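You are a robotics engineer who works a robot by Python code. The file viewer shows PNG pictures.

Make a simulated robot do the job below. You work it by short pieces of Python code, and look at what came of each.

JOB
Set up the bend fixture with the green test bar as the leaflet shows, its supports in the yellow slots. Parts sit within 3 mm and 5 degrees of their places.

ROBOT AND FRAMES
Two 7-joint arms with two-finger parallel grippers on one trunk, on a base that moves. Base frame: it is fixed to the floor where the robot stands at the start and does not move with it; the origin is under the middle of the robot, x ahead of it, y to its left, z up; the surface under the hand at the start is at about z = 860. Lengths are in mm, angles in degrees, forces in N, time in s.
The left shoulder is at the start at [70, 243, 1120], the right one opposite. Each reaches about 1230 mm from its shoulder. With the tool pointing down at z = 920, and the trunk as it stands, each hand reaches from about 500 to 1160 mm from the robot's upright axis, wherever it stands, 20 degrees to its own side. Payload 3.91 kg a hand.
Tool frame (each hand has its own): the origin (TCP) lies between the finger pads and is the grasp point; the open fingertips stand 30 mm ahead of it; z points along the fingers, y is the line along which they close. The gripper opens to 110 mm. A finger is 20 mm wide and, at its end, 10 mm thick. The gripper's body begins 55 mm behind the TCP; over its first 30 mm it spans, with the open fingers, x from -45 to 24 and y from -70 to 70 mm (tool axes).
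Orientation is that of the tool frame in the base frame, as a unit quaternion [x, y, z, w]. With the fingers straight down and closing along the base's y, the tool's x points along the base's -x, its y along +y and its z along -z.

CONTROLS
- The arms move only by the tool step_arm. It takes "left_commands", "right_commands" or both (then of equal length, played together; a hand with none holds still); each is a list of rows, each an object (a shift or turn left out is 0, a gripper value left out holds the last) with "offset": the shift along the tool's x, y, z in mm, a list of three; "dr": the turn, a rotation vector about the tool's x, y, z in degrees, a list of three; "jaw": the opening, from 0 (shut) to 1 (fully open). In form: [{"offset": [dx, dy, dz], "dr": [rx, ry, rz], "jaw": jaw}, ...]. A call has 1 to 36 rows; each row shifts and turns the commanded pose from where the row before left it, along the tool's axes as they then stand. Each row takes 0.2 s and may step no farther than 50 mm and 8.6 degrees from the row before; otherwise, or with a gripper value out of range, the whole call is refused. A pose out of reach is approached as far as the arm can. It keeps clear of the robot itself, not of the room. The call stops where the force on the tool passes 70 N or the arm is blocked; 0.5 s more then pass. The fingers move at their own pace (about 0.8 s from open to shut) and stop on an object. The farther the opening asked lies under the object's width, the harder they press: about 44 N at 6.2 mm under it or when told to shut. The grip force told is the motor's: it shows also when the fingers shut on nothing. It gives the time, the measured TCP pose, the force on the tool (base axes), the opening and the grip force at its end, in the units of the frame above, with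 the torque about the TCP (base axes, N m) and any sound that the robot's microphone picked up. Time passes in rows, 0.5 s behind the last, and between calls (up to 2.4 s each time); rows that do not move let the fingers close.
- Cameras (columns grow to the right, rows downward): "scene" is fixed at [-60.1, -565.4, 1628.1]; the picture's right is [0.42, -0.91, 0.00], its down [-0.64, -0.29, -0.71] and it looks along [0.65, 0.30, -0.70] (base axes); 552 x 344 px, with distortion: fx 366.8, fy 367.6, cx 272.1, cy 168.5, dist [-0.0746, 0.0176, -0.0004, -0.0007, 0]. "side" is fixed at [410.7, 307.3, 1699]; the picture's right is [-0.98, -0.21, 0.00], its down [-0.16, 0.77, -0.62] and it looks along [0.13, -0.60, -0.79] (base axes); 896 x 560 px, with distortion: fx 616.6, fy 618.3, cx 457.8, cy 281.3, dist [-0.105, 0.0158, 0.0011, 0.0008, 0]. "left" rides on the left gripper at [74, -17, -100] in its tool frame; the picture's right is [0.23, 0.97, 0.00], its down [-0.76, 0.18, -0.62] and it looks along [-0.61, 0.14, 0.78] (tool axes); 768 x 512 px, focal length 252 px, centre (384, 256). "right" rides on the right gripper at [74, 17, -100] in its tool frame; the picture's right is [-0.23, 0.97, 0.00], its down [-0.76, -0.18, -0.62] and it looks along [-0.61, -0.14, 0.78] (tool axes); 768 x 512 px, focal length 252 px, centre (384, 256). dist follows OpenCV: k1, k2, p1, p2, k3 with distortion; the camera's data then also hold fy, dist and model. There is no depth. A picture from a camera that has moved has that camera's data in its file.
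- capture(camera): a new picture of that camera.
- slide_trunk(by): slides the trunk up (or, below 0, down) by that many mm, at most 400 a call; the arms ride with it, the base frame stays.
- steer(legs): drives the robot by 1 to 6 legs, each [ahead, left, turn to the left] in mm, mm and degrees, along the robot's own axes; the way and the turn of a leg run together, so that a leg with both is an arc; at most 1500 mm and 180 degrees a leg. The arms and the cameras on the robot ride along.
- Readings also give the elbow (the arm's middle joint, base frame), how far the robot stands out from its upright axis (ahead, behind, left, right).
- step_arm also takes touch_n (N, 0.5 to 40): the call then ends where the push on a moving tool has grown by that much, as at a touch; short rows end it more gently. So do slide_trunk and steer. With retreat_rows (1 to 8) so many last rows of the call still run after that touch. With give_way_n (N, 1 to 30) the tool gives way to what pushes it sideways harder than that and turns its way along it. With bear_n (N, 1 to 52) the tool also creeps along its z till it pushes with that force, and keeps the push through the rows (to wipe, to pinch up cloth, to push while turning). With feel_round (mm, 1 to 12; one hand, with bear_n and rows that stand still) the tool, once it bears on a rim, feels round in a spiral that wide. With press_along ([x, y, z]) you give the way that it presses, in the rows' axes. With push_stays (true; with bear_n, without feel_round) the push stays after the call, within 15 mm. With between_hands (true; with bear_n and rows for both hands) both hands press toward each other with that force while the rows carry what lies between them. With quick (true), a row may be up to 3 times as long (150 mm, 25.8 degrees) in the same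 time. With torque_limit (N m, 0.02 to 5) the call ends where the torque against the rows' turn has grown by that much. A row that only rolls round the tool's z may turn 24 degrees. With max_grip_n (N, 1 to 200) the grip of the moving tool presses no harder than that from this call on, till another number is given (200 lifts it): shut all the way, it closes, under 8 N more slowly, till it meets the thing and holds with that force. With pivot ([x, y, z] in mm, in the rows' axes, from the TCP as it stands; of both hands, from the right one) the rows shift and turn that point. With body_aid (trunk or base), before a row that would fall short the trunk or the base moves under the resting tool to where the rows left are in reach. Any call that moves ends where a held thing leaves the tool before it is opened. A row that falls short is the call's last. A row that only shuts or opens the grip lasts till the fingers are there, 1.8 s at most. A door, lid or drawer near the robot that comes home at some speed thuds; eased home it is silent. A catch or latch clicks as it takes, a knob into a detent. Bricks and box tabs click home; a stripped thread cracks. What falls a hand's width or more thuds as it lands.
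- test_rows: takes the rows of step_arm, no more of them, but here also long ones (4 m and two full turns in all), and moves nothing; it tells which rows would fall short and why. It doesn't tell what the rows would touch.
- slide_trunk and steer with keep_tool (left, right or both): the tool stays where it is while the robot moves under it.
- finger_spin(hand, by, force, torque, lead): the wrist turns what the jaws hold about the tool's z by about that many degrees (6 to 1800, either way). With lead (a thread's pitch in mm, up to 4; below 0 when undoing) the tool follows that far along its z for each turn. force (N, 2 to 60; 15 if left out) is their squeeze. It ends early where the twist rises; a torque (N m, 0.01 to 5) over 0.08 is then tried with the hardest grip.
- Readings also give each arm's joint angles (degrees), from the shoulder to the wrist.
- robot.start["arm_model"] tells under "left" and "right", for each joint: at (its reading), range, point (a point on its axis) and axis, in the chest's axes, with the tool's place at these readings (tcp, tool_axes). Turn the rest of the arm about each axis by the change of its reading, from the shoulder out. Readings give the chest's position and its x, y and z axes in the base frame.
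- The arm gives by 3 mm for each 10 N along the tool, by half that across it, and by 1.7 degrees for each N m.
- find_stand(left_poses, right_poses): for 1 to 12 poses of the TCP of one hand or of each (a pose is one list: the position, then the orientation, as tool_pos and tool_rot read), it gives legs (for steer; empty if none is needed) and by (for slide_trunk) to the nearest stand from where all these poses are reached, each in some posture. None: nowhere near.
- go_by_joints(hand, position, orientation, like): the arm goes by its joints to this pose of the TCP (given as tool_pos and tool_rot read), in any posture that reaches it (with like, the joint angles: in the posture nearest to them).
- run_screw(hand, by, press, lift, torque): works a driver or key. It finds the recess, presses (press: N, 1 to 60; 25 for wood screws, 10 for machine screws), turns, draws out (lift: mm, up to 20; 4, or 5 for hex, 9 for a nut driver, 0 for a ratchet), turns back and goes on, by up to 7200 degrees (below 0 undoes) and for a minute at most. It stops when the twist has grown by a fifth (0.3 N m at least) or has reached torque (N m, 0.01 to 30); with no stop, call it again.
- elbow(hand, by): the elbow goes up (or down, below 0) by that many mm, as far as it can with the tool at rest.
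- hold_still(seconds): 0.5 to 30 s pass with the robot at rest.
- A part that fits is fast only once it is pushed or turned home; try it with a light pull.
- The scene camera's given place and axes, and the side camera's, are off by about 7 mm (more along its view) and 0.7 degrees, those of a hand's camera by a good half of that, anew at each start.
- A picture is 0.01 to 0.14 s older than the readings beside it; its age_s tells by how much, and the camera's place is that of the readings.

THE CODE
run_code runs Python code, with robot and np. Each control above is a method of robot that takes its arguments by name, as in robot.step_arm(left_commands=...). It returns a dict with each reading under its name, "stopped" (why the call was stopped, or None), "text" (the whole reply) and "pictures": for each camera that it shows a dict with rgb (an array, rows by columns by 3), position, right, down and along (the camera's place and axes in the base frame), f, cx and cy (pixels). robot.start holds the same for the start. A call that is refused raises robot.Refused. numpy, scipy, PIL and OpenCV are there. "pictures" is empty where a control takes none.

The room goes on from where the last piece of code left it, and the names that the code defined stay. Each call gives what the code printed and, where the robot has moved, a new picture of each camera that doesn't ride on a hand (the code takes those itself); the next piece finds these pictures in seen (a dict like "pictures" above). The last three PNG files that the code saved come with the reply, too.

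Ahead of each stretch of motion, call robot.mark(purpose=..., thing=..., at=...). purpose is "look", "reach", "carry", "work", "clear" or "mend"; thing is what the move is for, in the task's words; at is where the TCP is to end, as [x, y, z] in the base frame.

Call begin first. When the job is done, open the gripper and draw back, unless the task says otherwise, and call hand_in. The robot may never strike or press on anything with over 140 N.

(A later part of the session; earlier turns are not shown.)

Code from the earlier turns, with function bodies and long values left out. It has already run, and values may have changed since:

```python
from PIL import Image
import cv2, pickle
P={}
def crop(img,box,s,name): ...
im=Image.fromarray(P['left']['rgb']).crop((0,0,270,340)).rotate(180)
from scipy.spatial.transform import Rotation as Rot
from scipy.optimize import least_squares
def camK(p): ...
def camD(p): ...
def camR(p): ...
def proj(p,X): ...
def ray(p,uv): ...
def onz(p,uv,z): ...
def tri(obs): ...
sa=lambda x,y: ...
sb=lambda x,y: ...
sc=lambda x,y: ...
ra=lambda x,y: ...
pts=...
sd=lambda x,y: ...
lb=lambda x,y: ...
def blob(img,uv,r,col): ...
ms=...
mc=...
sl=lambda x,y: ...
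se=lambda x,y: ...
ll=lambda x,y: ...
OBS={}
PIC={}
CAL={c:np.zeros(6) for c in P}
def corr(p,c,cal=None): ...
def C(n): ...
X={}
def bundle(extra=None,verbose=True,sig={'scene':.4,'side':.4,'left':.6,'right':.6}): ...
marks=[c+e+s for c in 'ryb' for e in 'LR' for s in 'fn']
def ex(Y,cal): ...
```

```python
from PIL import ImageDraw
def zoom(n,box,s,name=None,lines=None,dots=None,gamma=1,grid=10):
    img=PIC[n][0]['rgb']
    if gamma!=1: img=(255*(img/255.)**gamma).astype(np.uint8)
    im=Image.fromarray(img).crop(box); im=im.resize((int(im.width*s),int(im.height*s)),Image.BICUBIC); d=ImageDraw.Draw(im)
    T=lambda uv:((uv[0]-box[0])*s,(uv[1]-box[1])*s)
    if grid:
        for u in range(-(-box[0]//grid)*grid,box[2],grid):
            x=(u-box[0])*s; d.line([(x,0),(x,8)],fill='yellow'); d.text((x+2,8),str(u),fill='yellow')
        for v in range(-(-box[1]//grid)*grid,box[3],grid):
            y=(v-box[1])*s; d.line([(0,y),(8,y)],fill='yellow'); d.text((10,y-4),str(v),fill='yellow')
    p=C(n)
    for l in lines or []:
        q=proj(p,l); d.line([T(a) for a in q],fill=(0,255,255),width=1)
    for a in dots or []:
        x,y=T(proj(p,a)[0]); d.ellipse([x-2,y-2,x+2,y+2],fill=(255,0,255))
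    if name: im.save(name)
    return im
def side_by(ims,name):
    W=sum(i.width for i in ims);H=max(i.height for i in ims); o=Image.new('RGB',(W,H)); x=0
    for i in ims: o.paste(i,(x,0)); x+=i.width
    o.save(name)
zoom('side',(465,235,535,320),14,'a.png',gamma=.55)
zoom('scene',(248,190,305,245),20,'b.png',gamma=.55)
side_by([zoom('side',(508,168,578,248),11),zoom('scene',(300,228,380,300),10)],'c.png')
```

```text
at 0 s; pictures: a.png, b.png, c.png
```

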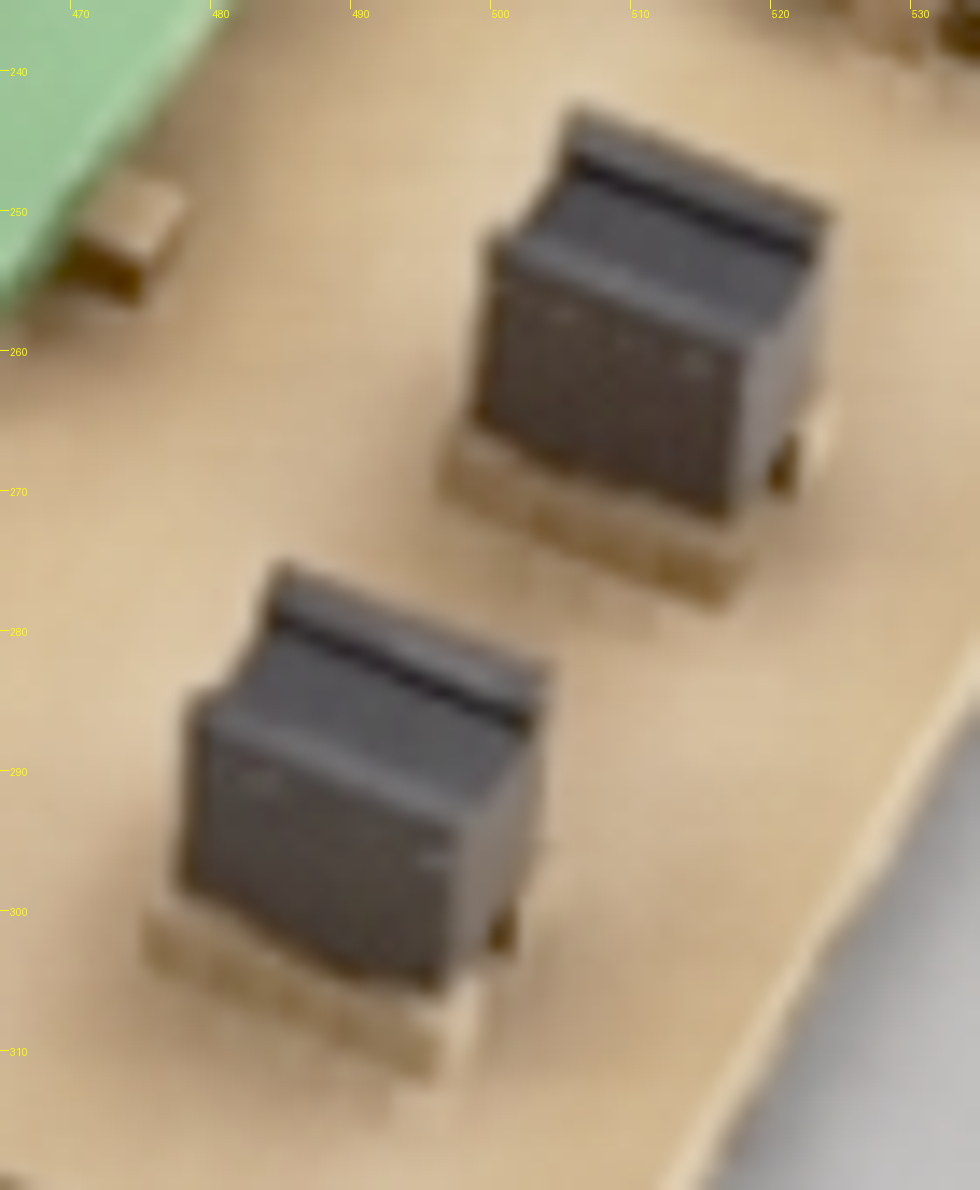

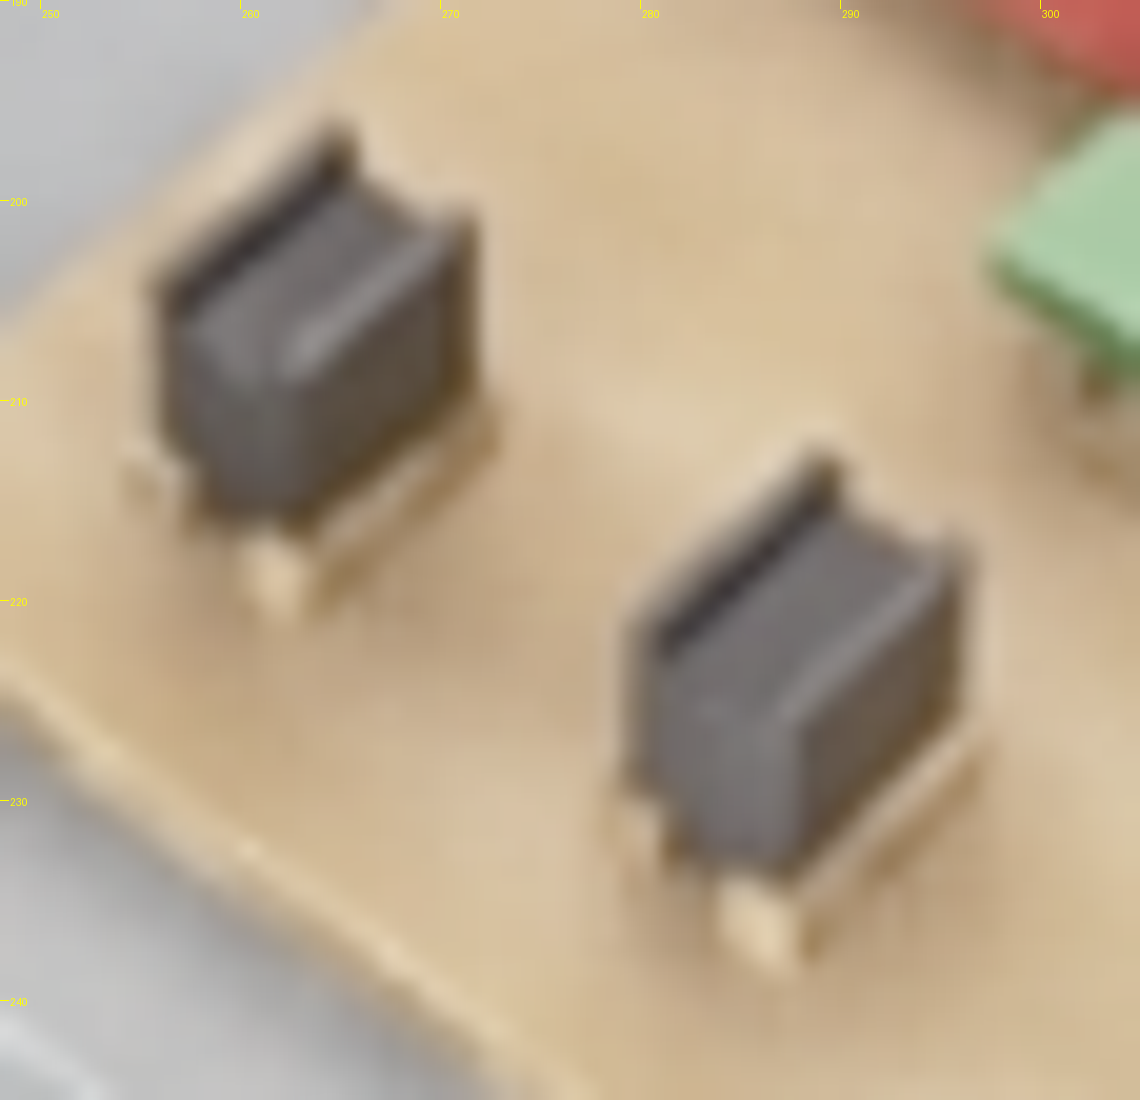

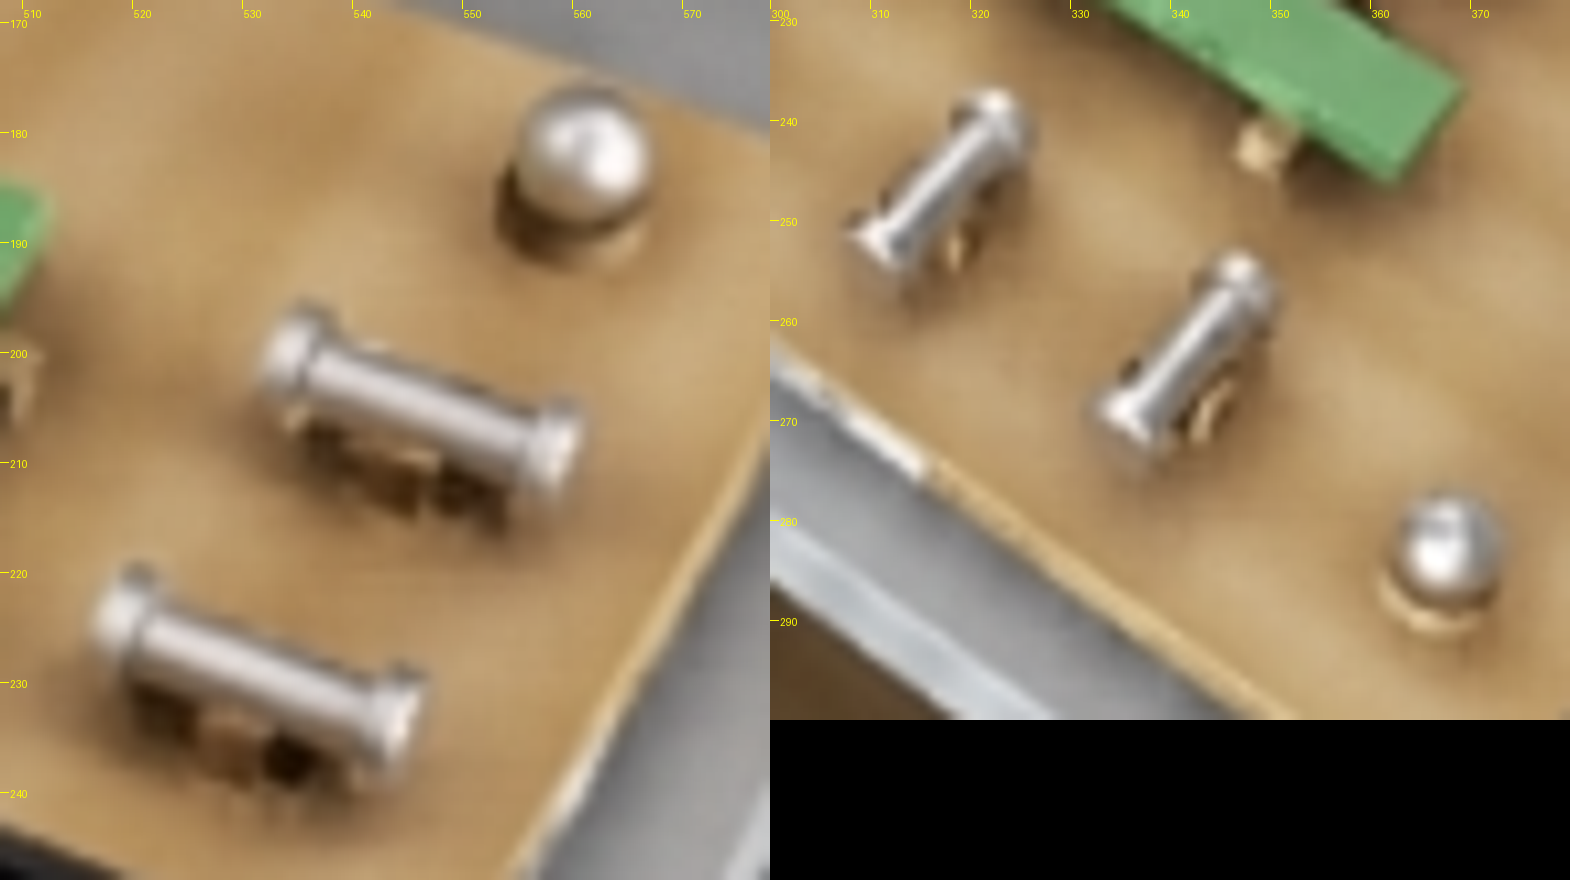

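```python
def T2(a,b,c=None):
    o=[(C('side'),np.array(a)),(C('scene'),np.array(b))]
    if c is not None: o.append((C('right'),np.array(c)))
    return tri(o)
vB=(X['bA']-X['bB']+X['bD']-X['bC']); vB[2]=0; vB/=np.linalg.norm(vB); uB=np.array([vB[1],-vB[0],0]); ez=np.array([0,0,1.])
oB=(X['bA']+X['bB']+X['bC']+X['bD'])/4
print(np.degrees(np.arctan2(uB[1],uB[0])),oB)
inB=lambda x:np.array([(x-oB)@uB,(x-oB)@vB,x[2]])
za=lambda x,y:(465+x/14,235+y/14); zb=lambda x,y:(248+x/20,190+y/20)
zc=lambda x,y:(508+x/11,168+y/11); zd=lambda x,y:(300+(x-770)/10,228+y/10)
Q={'s1Lf':(za(187,692),zb(335,112)),'s1Rf':(za(282,558),zb(478,205)),'s1Rn':(za(556,662),zb(298,372)),'s1Ln':(za(458,818),zb(148,277)),
's2Lf':(za(486,236),zb(822,435)),'s2Rf':(za(576,98),zb(974,537)),'s2Rn':(za(838,207),zb(800,722)),'s2Ln':(za(745,345),zb(630,618)),
's1botLn':(za(445,998),zb(155,440)),'s2botLn':(za(733,522),zb(632,790)),
'r1f':(zc(128,608),zd(997,122)),'r1n':(zc(396,715),zd(882,255)),'r2f':(zc(298,350),zd(1242,285)),'r2n':(zc(553,447),zd(1132,428)),'ball':(zc(584,153),zd(1447,543))}
for k,(a,b) in Q.items():
    x,r=T2(a,b); X[k]=x; print(k,x,inB(x),r)
for k in ['g1','g2','g3','g4','holeL','holeR','bA','bB','bC','bD','lBL','lBR','lTL']: print(k,inB(X[k]))
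side_by([zoom('side',(395,205,470,295),11,gamma=.8),zoom('side',(435,168,520,230),9,gamma=.8)],'a.png')
zoom('scene',(275,160,390,250),12,'b.png',gamma=.8)
zoom('right',(450,85,680,185),7,'c.png',gamma=1)
```

```text
-16.179048883069054 [ 520.36 -467.72  866.33]
s1Lf [ 496.09 -291.    917.62] [-72.55 162.96 917.62] [array([0.1, 0.1]), array([ 0.1, -0.1])]
s1Rf [ 489.28 -313.64  916.71] [-72.78 139.31 916.71] [array([-0.1, -0.1]), array([-0.2,  0.2])]
s1Rn [ 455.49 -304.96  916.72] [-107.66  138.24  916.72] [array([-0., -0.]), array([-0.1,  0. ])]
s1Ln [ 462.73 -280.94  915.79] [-107.39  163.32  915.79] [array([0.1, 0.1]), array([ 0.2, -0.1])]
s2Lf [ 474.   -367.81  916.13] [-72.37  83.03 916.13] [array([-0.1, -0.1]), array([-0.2,  0.2])]
s2Rf [ 466.73 -391.17  916.95] [-72.84  58.57 916.95] [array([-0.1, -0.1]), array([-0.2,  0.2])]
s2Rn [ 433.25 -382.26  914.99] [-107.48   57.8   914.99] [array([-0.2, -0.2]), array([-0.2,  0.2])]
s2Ln [ 440.58 -357.91  914.85] [-107.22   83.23  914.85] [array([0.2, 0.2]), array([ 0.2, -0.2])]
s1botLn [ 462.46 -280.3   882.08] [-107.83  163.86  882.08] [array([-0. , -0.1]), array([-0.1,  0.1])]
s2botLn [ 439.56 -358.83  880.75] [-107.95   82.06  880.75] [array([0., 0.]), array([ 0.1, -0. ])]
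r1f [ 451.43 -468.13  886.19] [-66.08 -19.61 886.19] [array([0.1, 0.1]), array([ 0.1, -0.1])]
r1n [ 405.38 -455.62  884.34] [-113.8   -20.41  884.34] [array([-0., -0.]), array([-0.,  0.])]
r2f [ 431.82 -535.34  885.58] [-66.19 -89.61 885.58] [array([-0.1, -0.1]), array([-0.2,  0.2])]
r2n [ 386.5  -523.45  883.55] [-113.03  -90.83  883.55] [array([-0.1, -0.1]), array([-0.1,  0.1])]
ball [ 388.3  -596.85  883.86] [ -90.85 -160.82  883.86] [array([-0.1, -0.1]), array([-0.1,  0.1])]
g1 [ 15.11  99.71 889.92]
g2 [-14.41  98.2  888.85]
g3 [ -14.96 -100.46  888.43]
g4 [  15.24 -100.08  888.49]
holeL [ 33.62 178.9  892.49]
holeR [ 27.25 -46.14 893.08]
bA [140.14 199.76 866.47]
bB [ 140.47 -200.35  866.17]
bC [-140.47 -200.19  866.5 ]
bD [-140.14  200.79  866.2 ]
lBL [164.01 347.7  860.37]
lBR [172.5  -74.51 861.35]
lTL [ 314.81  351.6  1122.83]
at 0 s; pictures: a.png, b.png, c.png
```

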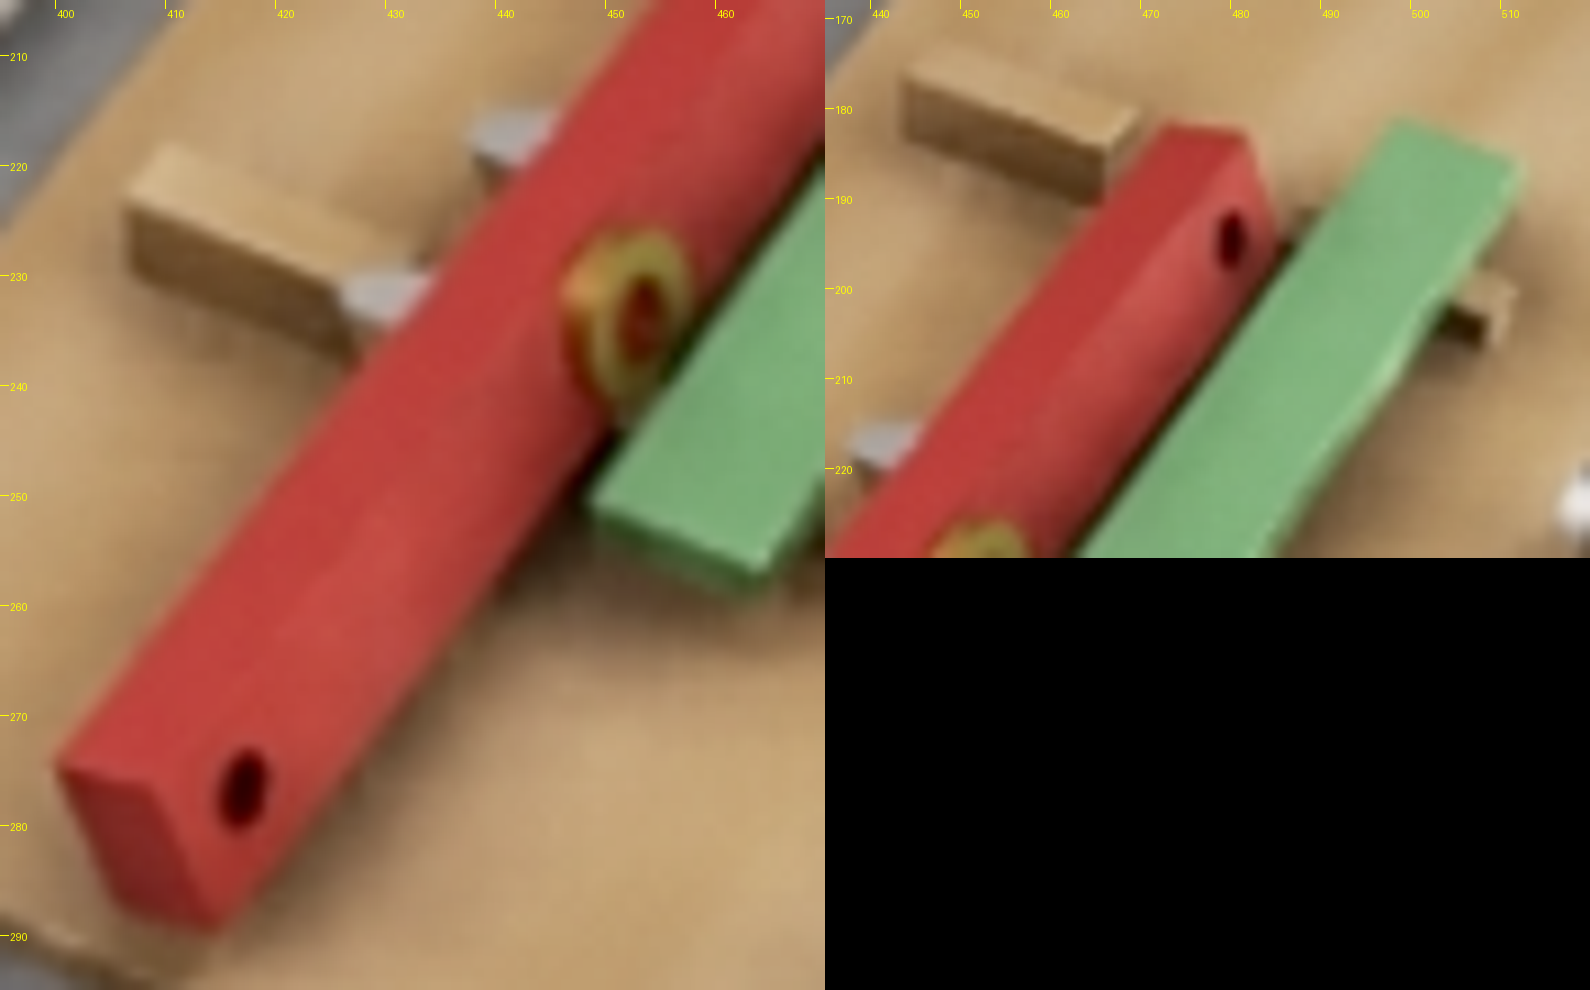

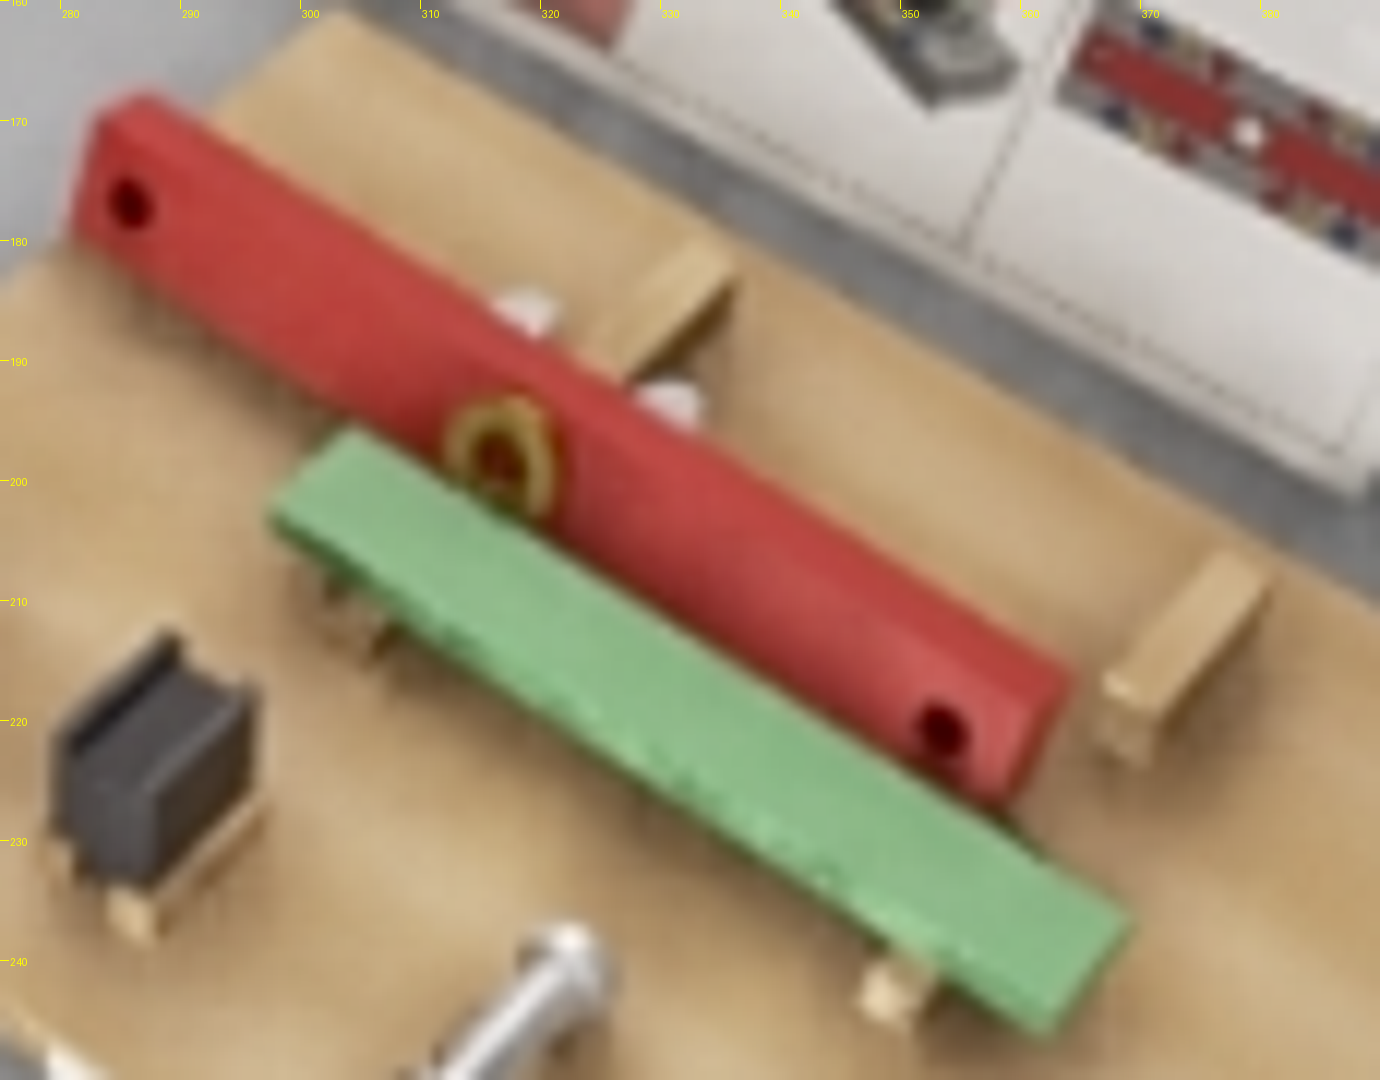

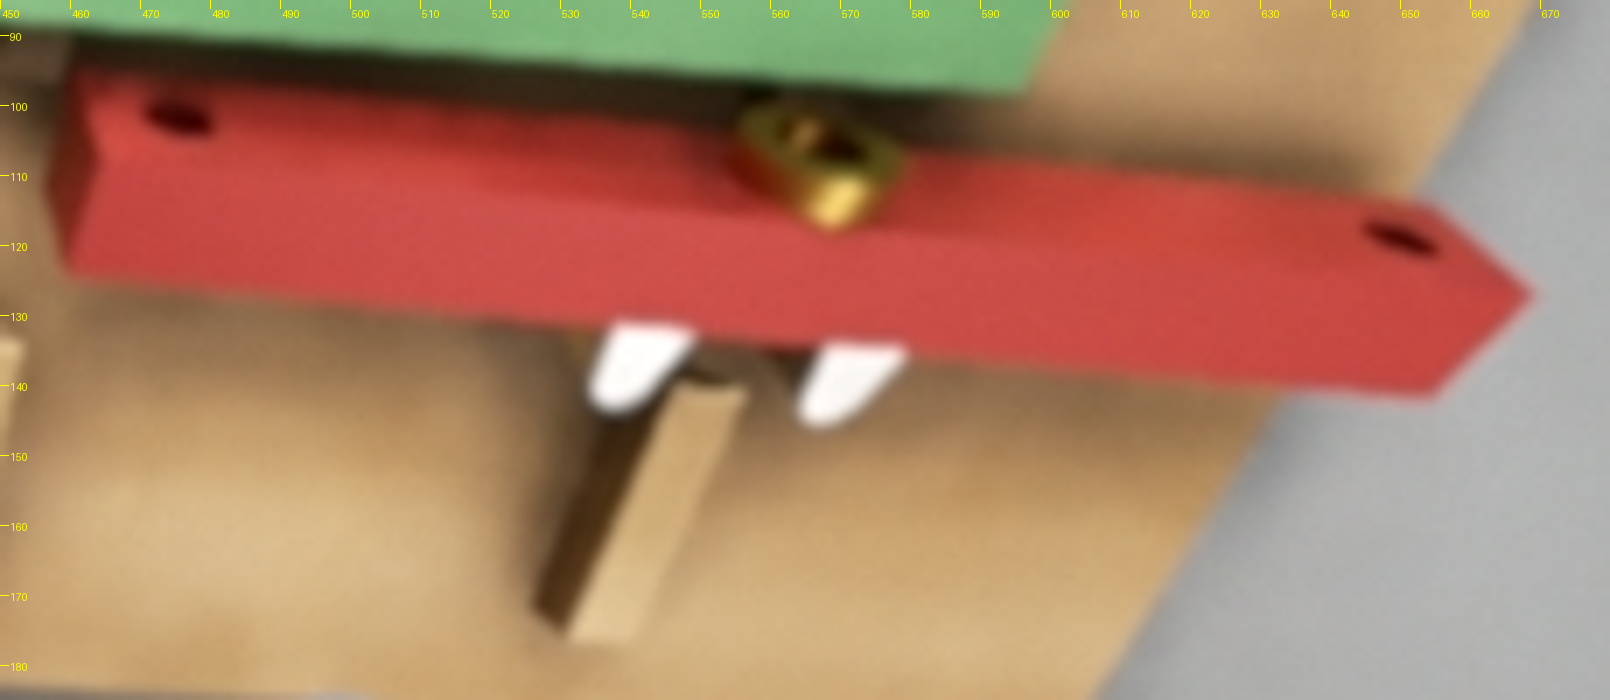

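```python
a1=lambda x,y:(395+x/11,205+y/11); a2=lambda x,y:(435+(x-825)/9,168+y/9); b1=lambda x,y:(275+x/12,160+y/12); c1=lambda x,y:(450+x/7,85+y/7)
B={'Lfar':{'side':a1(54,762),'scene':b1(150,88),'right':c1(1432,402)},
'Lridge':{'side':a1(152,787),'scene':b1(97,118),'right':c1(1537,295)},
'Lnear':{'side':a1(222,937),'scene':b1(68,240),'right':c1(1432,203)},
'Rfar':{'side':a2(1163,120),'scene':b1(1078,675),'right':c1(68,275)},
'Rridge':{'side':a2(1245,130),'right':c1(100,160)},
'Rnear':{'side':a2(1277,228),'right':c1(74,70)},
'ring':{'side':a1(642,318),'scene':b1(497,465),'right':c1(822,143)},
'noseL':{'side':a1(338,297),'scene':b1(556,298),'right':c1(815,425)},
'noseR':{'side':a1(468,134),'scene':b1(698,392),'right':c1(608,410)},
'restL_fL':{'side':a1(123,200),'scene':b1(697,238),'right':c1(632,645)},
'restL_fR':{'side':a1(163,142),'scene':b1(742,268),'right':c1(566,640)},
'restR_fL':{'side':a2(902,72),'scene':b1(1225,545)},
'restR_nL':{'side':a2(1107,150),'scene':b1(1100,680)},
'restR_nR':{'side':a2(1138,110),'scene':b1(1150,712)},
'grR_n':{'side':a2(1515,285),'scene':b1(895,1005)},
}
for k,o in B.items():
    x,r=tri([(C(c),np.array(uv)) for c,uv in o.items()]); X[k]=x; print(k,x,inB(x),r)
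for nm,uv in {'restLnL':c1(748,392),'restLnR':c1(678,385)}.items(): print(nm,inB(onz(C('right'),uv,X['restL_fL'][2])))
for uv in [(232,178),(278,180),(200,385),(238,388),(712,214),(762,216)]: print(inB(onz(C('right'),ra(*uv),880)))
```

```text
Lfar [ 629.86 -297.27  902.14] [ 57.67 194.21 902.14] [array([-0.3, -0.2]), array([-0.1,  0.2]), array([ 0. , -0.1])]
Lridge [ 612.02 -291.45  907.22] [ 38.91 194.83 907.22] [array([0.2, 0.1]), array([-0. , -0.2]), array([-0. ,  0.1])]
Lnear [ 602.52 -288.73  876.47] [ 29.03 194.79 876.47] [array([-0.1,  0. ]), array([-0.1, -0.8]), array([-0.2, -0.3])]
Rfar [ 552.41 -541.74  902.53] [ 51.4  -62.16 902.53] [array([0.4, 0.1]), array([-0.4, -0.2]), array([-0.2,  0.2])]
Rridge [ 534.5  -536.7   907.85] [ 32.8  -62.31 907.85] [array([0.2, 0.1]), array([0. , 0.1])]
Rnear [ 524.87 -534.72  882.98] [ 23.   -63.09 882.98] [array([1. , 0.3]), array([0.1, 0.6])]
ring [ 562.59 -410.8   893.86] [ 24.7   66.43 893.86] [array([-0. ,  0.1]), array([0.3, 0. ]), array([ 0.1, -0. ])]
noseL [ 611.3  -403.88  896.41] [ 69.55  86.65 896.41] [array([-0.1, -0.3]), array([-0.8,  0.2]), array([-0.2,  0. ])]
noseR [ 599.11 -442.76  896.9 ] [ 68.67  45.91 896.9 ] [array([-0.3, -0.3]), array([-0.5, -0.2]), array([-0.2, -0.3])]
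restL_fL [ 653.54 -426.    886.6 ] [116.27  77.17 886.6 ] [array([-0.2, -0.2]), array([-0.4,  0. ]), array([-0.1, -0.1])]
restL_fR [ 649.63 -439.46  886.65] [116.27  63.16 886.65] [array([0.1, 0.1]), array([-0. , -0.1]), array([-0. ,  0.1])]
restR_fL [ 614.14 -562.34  886.49] [116.43 -64.74 886.49] [array([-0.1, -0.1]), array([-0.1,  0.1])]
restR_nL [ 565.86 -546.86  886.94] [ 65.75 -63.33 886.94] [array([-0., -0.]), array([-0.,  0.])]
restR_nR [ 561.38 -558.98  888.12] [ 64.82 -76.22 888.12] [array([0.1, 0.1]), array([ 0.1, -0.1])]
grR_n [ 474.53 -530.75  880.14] [-26.45 -73.31 880.14] [array([0.3, 0.4]), array([ 0.4, -0.4])]
restLnL [ 66.58  77.79 886.6 ]
restLnR [ 66.12  63.8  886.6 ]
[-24.56 -77.24 880.  ]
[-24.87 -64.25 880.  ]
[ 24.73 -75.42 880.  ]
[ 24.85 -63.44 880.  ]
[-24.5  61.2 880. ]
[-24.87  75.66 880.  ]
at 0 s; pictures: none, as the robot has not moved
```

```python
S=robot.start
def pose(r,h): return np.array(r[h+'_tool_pos'],float),Rot.from_quat(r[h+'_tool_rot']).as_matrix()
def boxl(o,R,lo,hi):
    c=[[lo[0],hi[0]],[lo[1],hi[1]],[lo[2],hi[2]]]; L=[]
    for ax in range(3):
        for i in (0,1):
            for j in (0,1):
                a=np.zeros(3);b=np.zeros(3); o1,o2=[k for k in range(3) if k!=ax]
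                a[o1]=b[o1]=c[o1][i];a[o2]=b[o2]=c[o2][j];a[ax]=c[ax][0];b[ax]=c[ax][1]
                L.append([o+R@a,o+R@b])
    return L
def gl(h,r):
    o,R=pose(r,h); w=r[h+'_opening']/2
    return boxl(o,R,(-45,-70,-85),(24,70,-55))+boxl(o,R,(-10,w,0),(10,w+10,30))+boxl(o,R,(-10,-w-10,0),(10,-w,30))
side_by([zoom('scene',(380,60,500,180),7,lines=gl('right',S)),zoom('scene',(175,0,275,80),7,lines=gl('left',S))],'a.png')
side_by([zoom('side',(440,0,540,90),8,lines=gl('right',S)),zoom('side',(130,200,260,400),5,lines=gl('left',S))],'b.png')
zoom('left',(130,160,660,420),3,'c.png',lines=gl('left',S)[12:],grid=20)
```

```text
at 0 s; pictures: a.png, b.png, c.png
```

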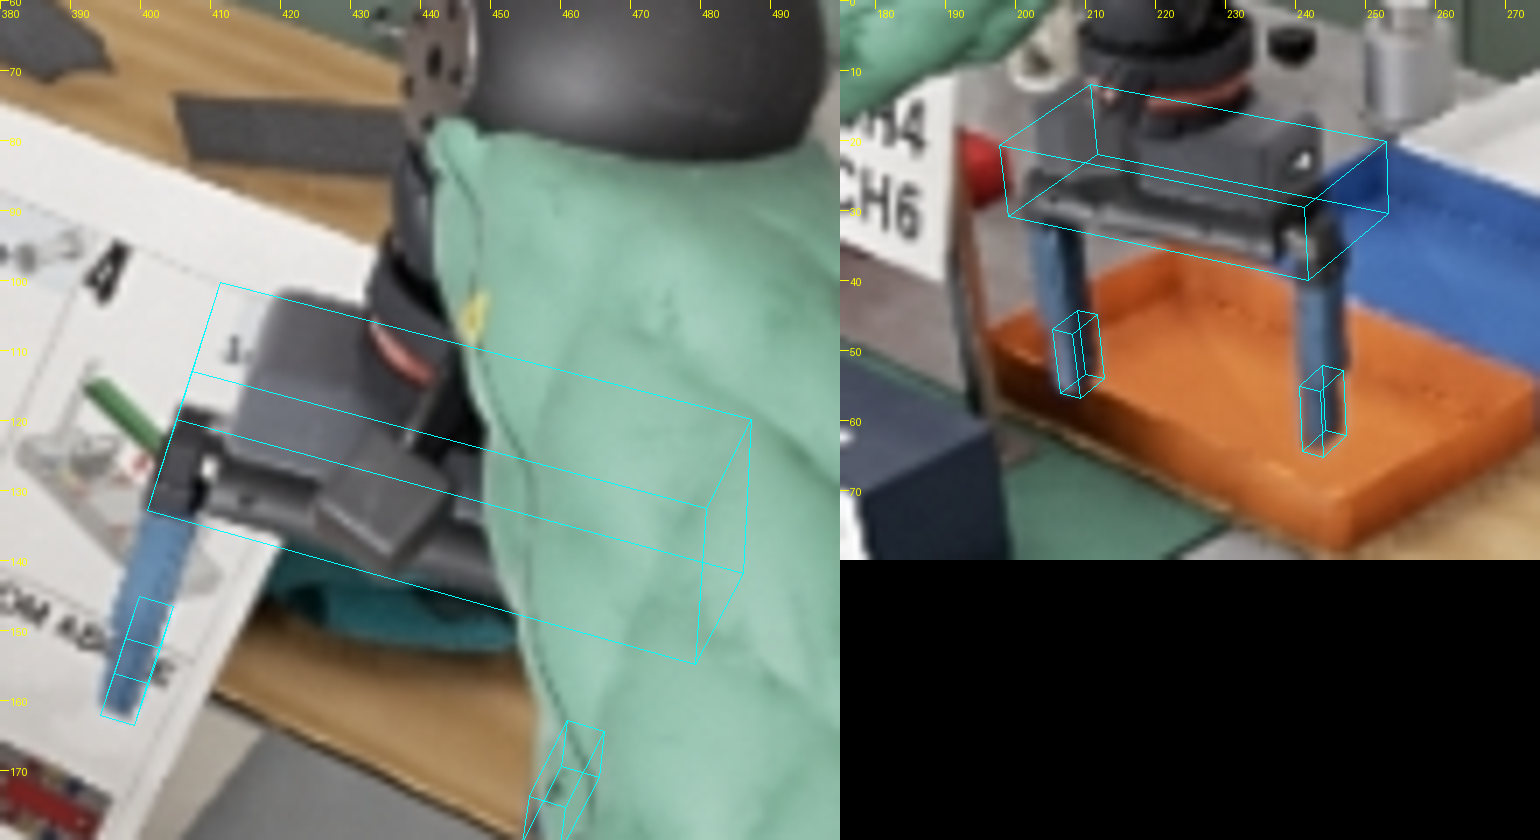

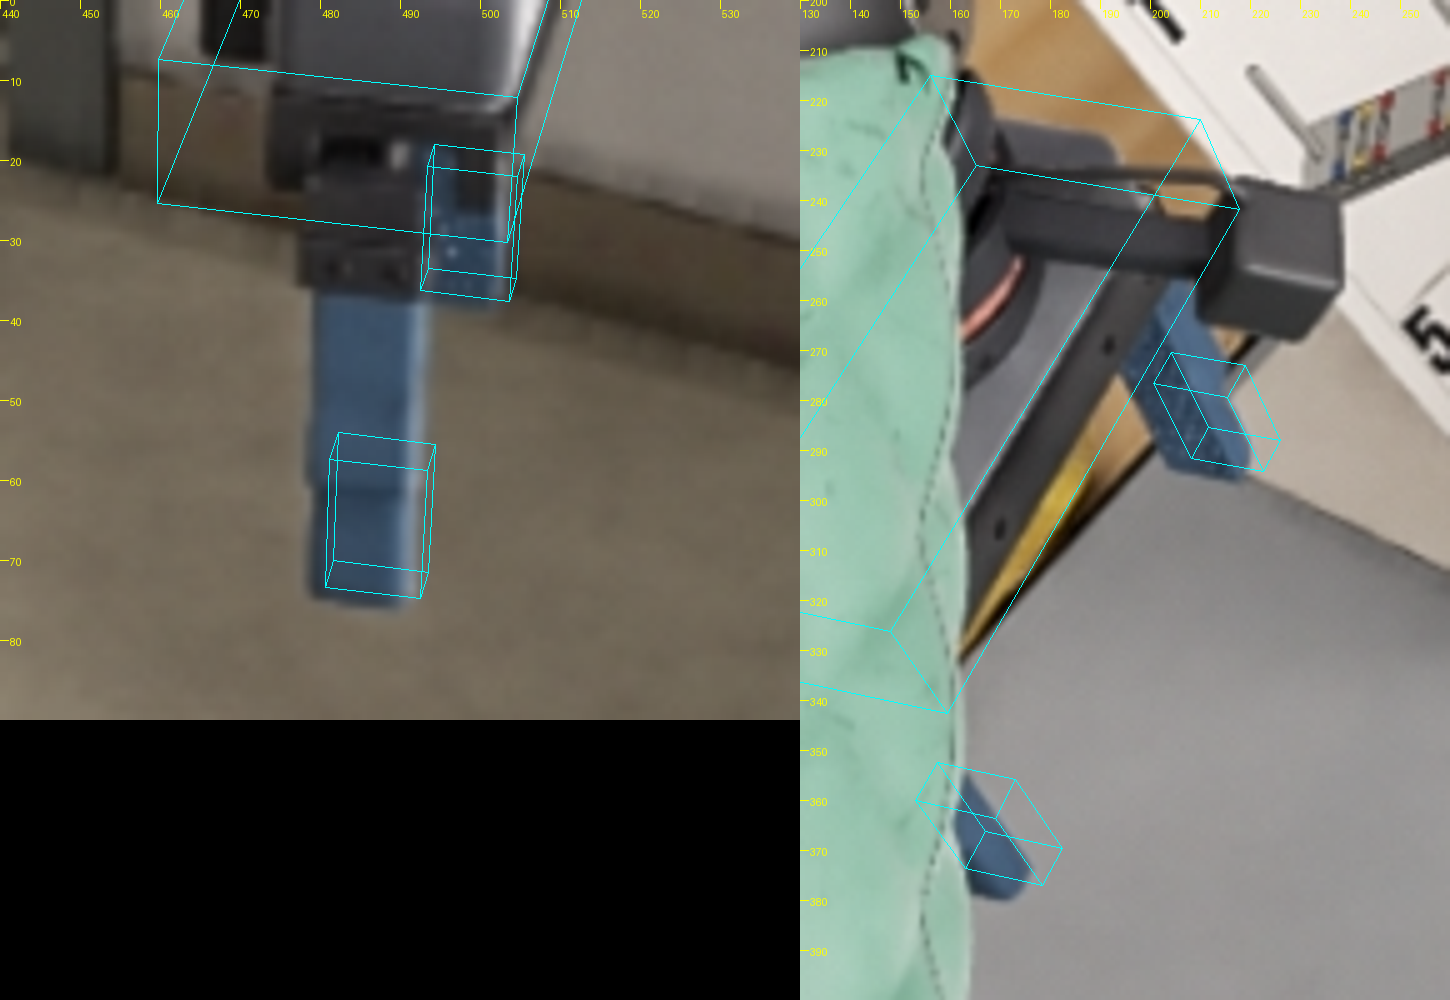

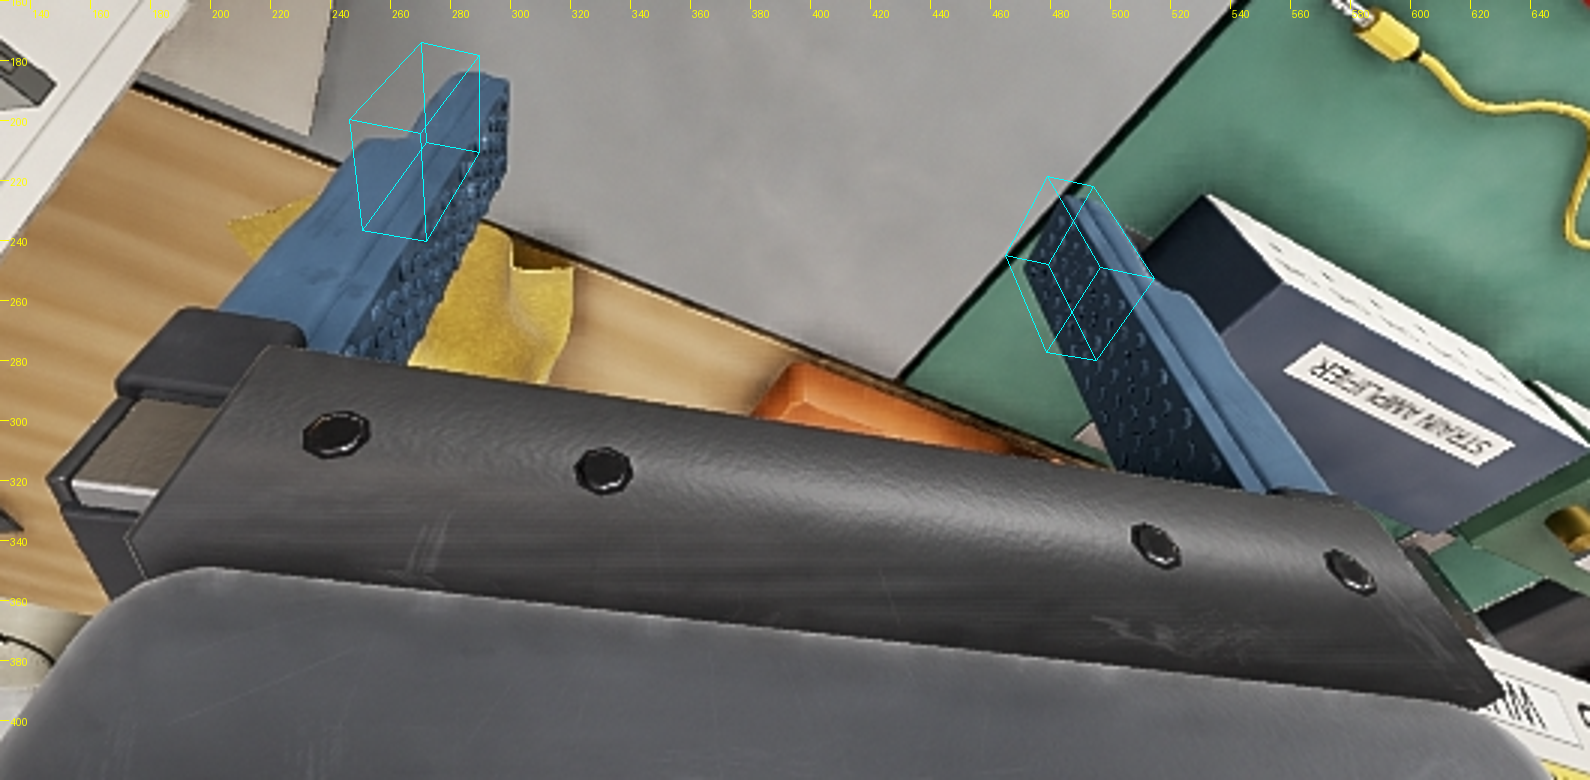

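```python
from scipy.spatial.transform import Slerp
for nm,uv in {'signBR':(196,57),'signBL':(148,38),'ampR':(180,91),'tableNL':(117,142),'tableFL':(232,76),'tableNR':(392,343)}.items(): print(nm,onz(C('scene'),uv,860))
# fixture frame
def fixframe():
    global oF,uF,vF
    loc={}
    for c,d in zip('ryb',(35,60,85)):
        for e,sv in zip('LR',(1,-1)):
            for s,su in zip('fn',(1,-1)): loc[c+e+s]=np.array([32*su,d*sv])
    ks=[k for k in loc if k in X]; A=np.array([loc[k] for k in ks]); Bm=np.array([X[k][:2] for k in ks])
    f=lambda p:((A*p[3:5])@np.array([[np.cos(p[2]),np.sin(p[2])],[-np.sin(p[2]),np.cos(p[2])]])+p[:2]-Bm).ravel()
    s=least_squares(f,[638,-26,-.26,1,1]); p=s.x
    oF=np.array([p[0],p[1],np.mean([X[k][2] for k in ks])]); uF=np.array([np.cos(p[2]),np.sin(p[2]),0]); vF=np.cross(ez,uF)
    print('fixture',oF,np.degrees(p[2]),p[3:]*[32,60],np.abs(s.fun).max())
fixframe()
inF=lambda x:np.array([(x-oF)@uF,(x-oF)@vF,x[2]])
FP=lambda u,v,z:np.array([*(oF+u*uF+v*vF)[:2],z]); BP=lambda u,v,z:np.array([*(oB+u*uB+v*vB)[:2],z])
for uv in [(531,375),(623,415),(605,443),(513,402),(301,715),(398,768),(380,797),(281,745)]: print(inF(onz(C('side'),sb(*uv),oF[2])))
def Rxz(x,z):
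    z=np.array(z,float)/np.linalg.norm(z); x=np.array(x,float); x=x-z*(x@z); x/=np.linalg.norm(x); return np.stack([x,np.cross(z,x),z],1)
LAST=S
def rows_from(poses,p,R,jaws=None):
    out=[]
    for i,(q,Q_) in enumerate(poses):
        d={'offset':(R.T@(q-p)).tolist(),'dr':np.degrees(Rot.from_matrix(R.T@Q_).as_rotvec()).tolist()}
        if jaws is not None and jaws[i] is not None: d['jaw']=float(jaws[i])
        out.append(d); p,R=q,Q_
    return out
def path(p,R,wps,vmax=40,wmax=7.5,blend=30,ease=True,n=None):
    # wps: list of (pos,R); rounded corners, eased speed
    Ps=[p]+[np.array(w[0],float) for w in wps]; Rs=Rot.from_matrix([R]+[w[1] for w in wps])
    seg=[max(np.linalg.norm(Ps[i+1]-Ps[i])/vmax,np.degrees((Rs[i].inv()*Rs[i+1]).magnitude())/wmax,1e-3) for i in range(len(wps))]
    T=np.r_[0,np.cumsum(seg)]; sl_=Slerp(T,Rs); Pa=np.array(Ps)
    lin=lambda t:np.array([np.interp(t,T,Pa[:,k]) for k in range(3)])
    def pos(t):
        for i in range(1,len(T)-1):
            a=min(blend/vmax,seg[i-1]/2); b=min(blend/vmax,seg[i]/2)
            if T[i]-a<t<T[i]+b:
                s=(t-T[i]+a)/(a+b); return (1-s)**2*lin(T[i]-a)+2*s*(1-s)*Pa[i]+s*s*lin(T[i]+b)
        return lin(t)
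    if n is None: n=max(int(np.ceil(T[-1]+(2 if ease else 0))),1)
    w=np.ones(n)
    if ease and n>=3: w=np.minimum(np.minimum((np.arange(n)+1)/3,(n-np.arange(n))/3),1)
    ts=np.minimum(np.cumsum(w)/w.sum()*T[-1],T[-1])
    return [(pos(t),sl_(t).as_matrix()) for t in ts]
def show(r,h='right'):
    p,R=pose(r,h)
    print('t',r['time'],'stopped',r['stopped'],'pos',p,'B',inB(p),'F',inF(p),'\n open',r[h+'_opening'],'grip',r[h+'_grasp_force'],'F',r[h+'_ft_force'],'T',r[h+'_wrist_torque'],'\n q',r[h+'_joint angles'],'elbow',r[h+'_elbow'],'chest',r['chest position'])
RB=Rxz(vB,-ez); RF=Rxz(vF,-ez)
p0,R0=pose(S,'right')
seq=[(BP(-70,20,1060),RB),(BP(-90,70,928),RB),(BP(-90,70,1000),RB),(FP(-70,-60,1060),RF),(FP(0,-60,933),RF),(FP(0,60,933),RF),(FP(0,60,1060),RF),(BP(-90,-90,1000),RB),(BP(-90,-90,905),RB),(BP(-90,-160,905),RB)]
print(robot.test_rows(right_commands=rows_from(seq,p0,R0))['text'])
pl,Rl=pose(S,'left')
print(robot.test_rows(left_commands=rows_from([(pl+[10,270,10],Rl)],pl,Rl))['text'])
```

```text
signBR [1132.39  351.06  860.  ]
signBL [1197.33  668.76  860.  ]
ampR [878.76 255.56 860.  ]
tableNL [542.44 267.77 860.  ]
tableFL [1058.77  128.76  860.  ]
tableNR [ 289.47 -680.12  860.  ]
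fixture [638.19 -26.31 885.96] -15.073722232953285 [32.24 60.33] 0.25163674657291324
[ 15.6  -65.5  885.96]
[-15.73 -66.67 885.96]
[-15.74 -56.36 885.96]
[ 15.58 -55.39 885.96]
[ 16.32  55.08 885.96]
[-16.29  55.42 885.96]
[-16.45  64.72 885.96]
[ 16.32  64.99 885.96]
every row is in reach
every row is in reach
at 0 s; pictures: scene, side
```

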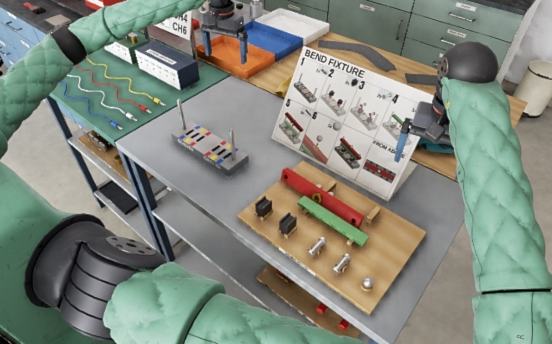

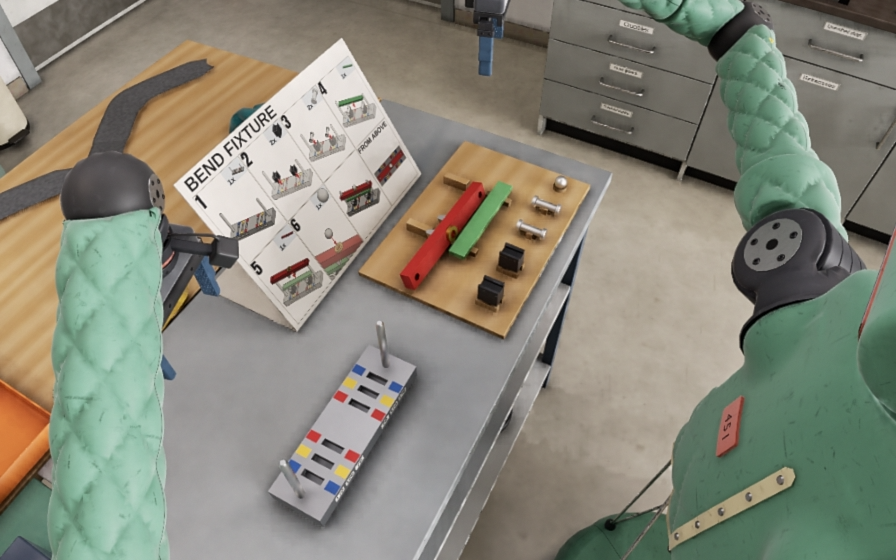

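```python
AM=S['arm_model']
def fk(h,q,r=None):
    r=r or LAST; m=AM[h]; Rt=np.eye(3); t=np.zeros(3); pts_=[]
    for i in range(7):
        pt=np.array(m['point'][i]); pts_.append(Rt@pt+t)
        ax=np.array(m['axis'][i]); Ri=Rot.from_rotvec(ax/np.linalg.norm(ax)*np.radians(q[i]-m['at'][i])).as_matrix()
        t=Rt@(pt-Ri@pt)+t; Rt=Rt@Ri
    Cc=np.array(r['chest axes']).T; c=np.array(r['chest position'])
    return c+Cc@(Rt@np.array(m['tcp'])+t),Cc@Rt@np.array(m['tool_axes']).T,[c+Cc@x for x in pts_]
def ik(h,p,R,q0,ez_=None):
    rg=np.array(AM[h]['range'])
    def f(q):
        a,b,j=fk(h,q); r=[a-p,np.degrees(Rot.from_matrix(b.T@R).as_rotvec())*3,(q-q0)*.01]
        if ez_ is not None: r.append([(j[3][2]-ez_)*.05])
        return np.concatenate(r)
    s=least_squares(f,np.clip(q0,rg[:,0]+1,rg[:,1]-1),bounds=(rg[:,0],rg[:,1])); return s.x,np.linalg.norm(s.fun[:6]),fk(h,s.x)[2][3]
print(fk('right',S['right_joint angles'])[0])
q=np.array(S['right_joint angles'])
Rpick=Rxz(vB,-.28*uB-.96*ez)
for nm,p,R in [('s2',BP(-90,70,928),RB),('L',FP(0,60,933),RF),('pick',BP(50,106,918),Rpick)]:
    q,e,el=ik('right',p,R,q,1080); print(nm,q,e,el)
for yaw in (0,15,30):
  Rz=Rot.from_euler('z',yaw,degrees=True).as_matrix()
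  for zz in (1000,1100,1200):
    for q7 in (-150,0,150):
        qq=q.copy(); qq[6]=q7; qq[4]=0
        s,e,el=ik('right',FP(-25,-40,965),Rz@Rxz(-vF,uF),qq,zz)
        if e<1: print(yaw,s,round(e,1),el); break
```

```text
[ 530.5  -629.72 1157.23]
s2 [ 48.96  83.13 -47.45 142.53 -91.39  94.62 -16.23] 0.00897770834468068 [ 155.3  -775.69 1078.7 ]
L [ 84.88  27.51 -83.86 111.87 -92.83  95.19   9.06] 0.0017265464225367868 [ 564.68 -459.09 1079.64]
pick [ 77.4   70.01 -77.48 118.13 -78.72  99.62 -24.66] 0.001638724811008851 [ 285.06 -737.84 1080.11]
15 [  81.55   37.39 -105.7   140.9   161.59  105.76 -172.  ] 0.3 [ 514.59 -542.04 1043.76]
15 [  86.78   36.02 -110.92  140.9   164.    107.13 -167.4 ] 0.3 [ 525.94 -532.   1081.1 ]
15 [ 101.9    29.11 -125.79  140.91   -6.77 -110.19   28.61] 0.0 [ 550.81 -478.77 1199.25]
30 [  80.98   44.93 -105.44  142.53  157.9    85.09 -172.  ] 0.4 [ 471.18 -598.59 1046.28]
30 [  89.27   42.79 -114.02  142.54  159.16   87.56 -165.81] 0.0 [ 489.31 -584.5  1099.59]
30 [ 102.98   36.36 -128.39  142.54  162.2    91.94 -153.36] 0.0 [ 516.02 -539.2  1199.29]
at 0 s; pictures: none, as the robot has not moved
```

```python
for sg in (1,-1):
    q=np.array(S['left_joint angles']); q[6]=-23 if sg>0 else 157
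    q,e,el=ik('left',BP(50,106,918),Rxz(sg*vB,-.28*uB-.96*ez),q,1130); print('pick',sg,q,e,el)
    for yaw in (-15,0,15):
        Rz=Rot.from_euler('z',yaw,degrees=True).as_matrix()
        for zz in (1000,1120):
            got=[]
            for q5,q6 in ((150,-80),(0,80),(-150,-80)):
              for q7 in (-150,0,150):
                qq=np.array([90,45,-90,130,q5,q6,q7.])
                s,e,el=ik('left',FP(-25,-40,965),Rz@Rxz(-sg*vF,uF),qq,zz)
                if e<1: print('  ',yaw,s,round(e,1),el); break
```

```text
Traceback (most recent call last):
  File "code12", line 11
    qq=np.array([90,45,-90,130,q5,q6,q7.])
                                        ^
SyntaxError: invalid syntax
at 0 s; pictures: none, as the robot has not moved
```

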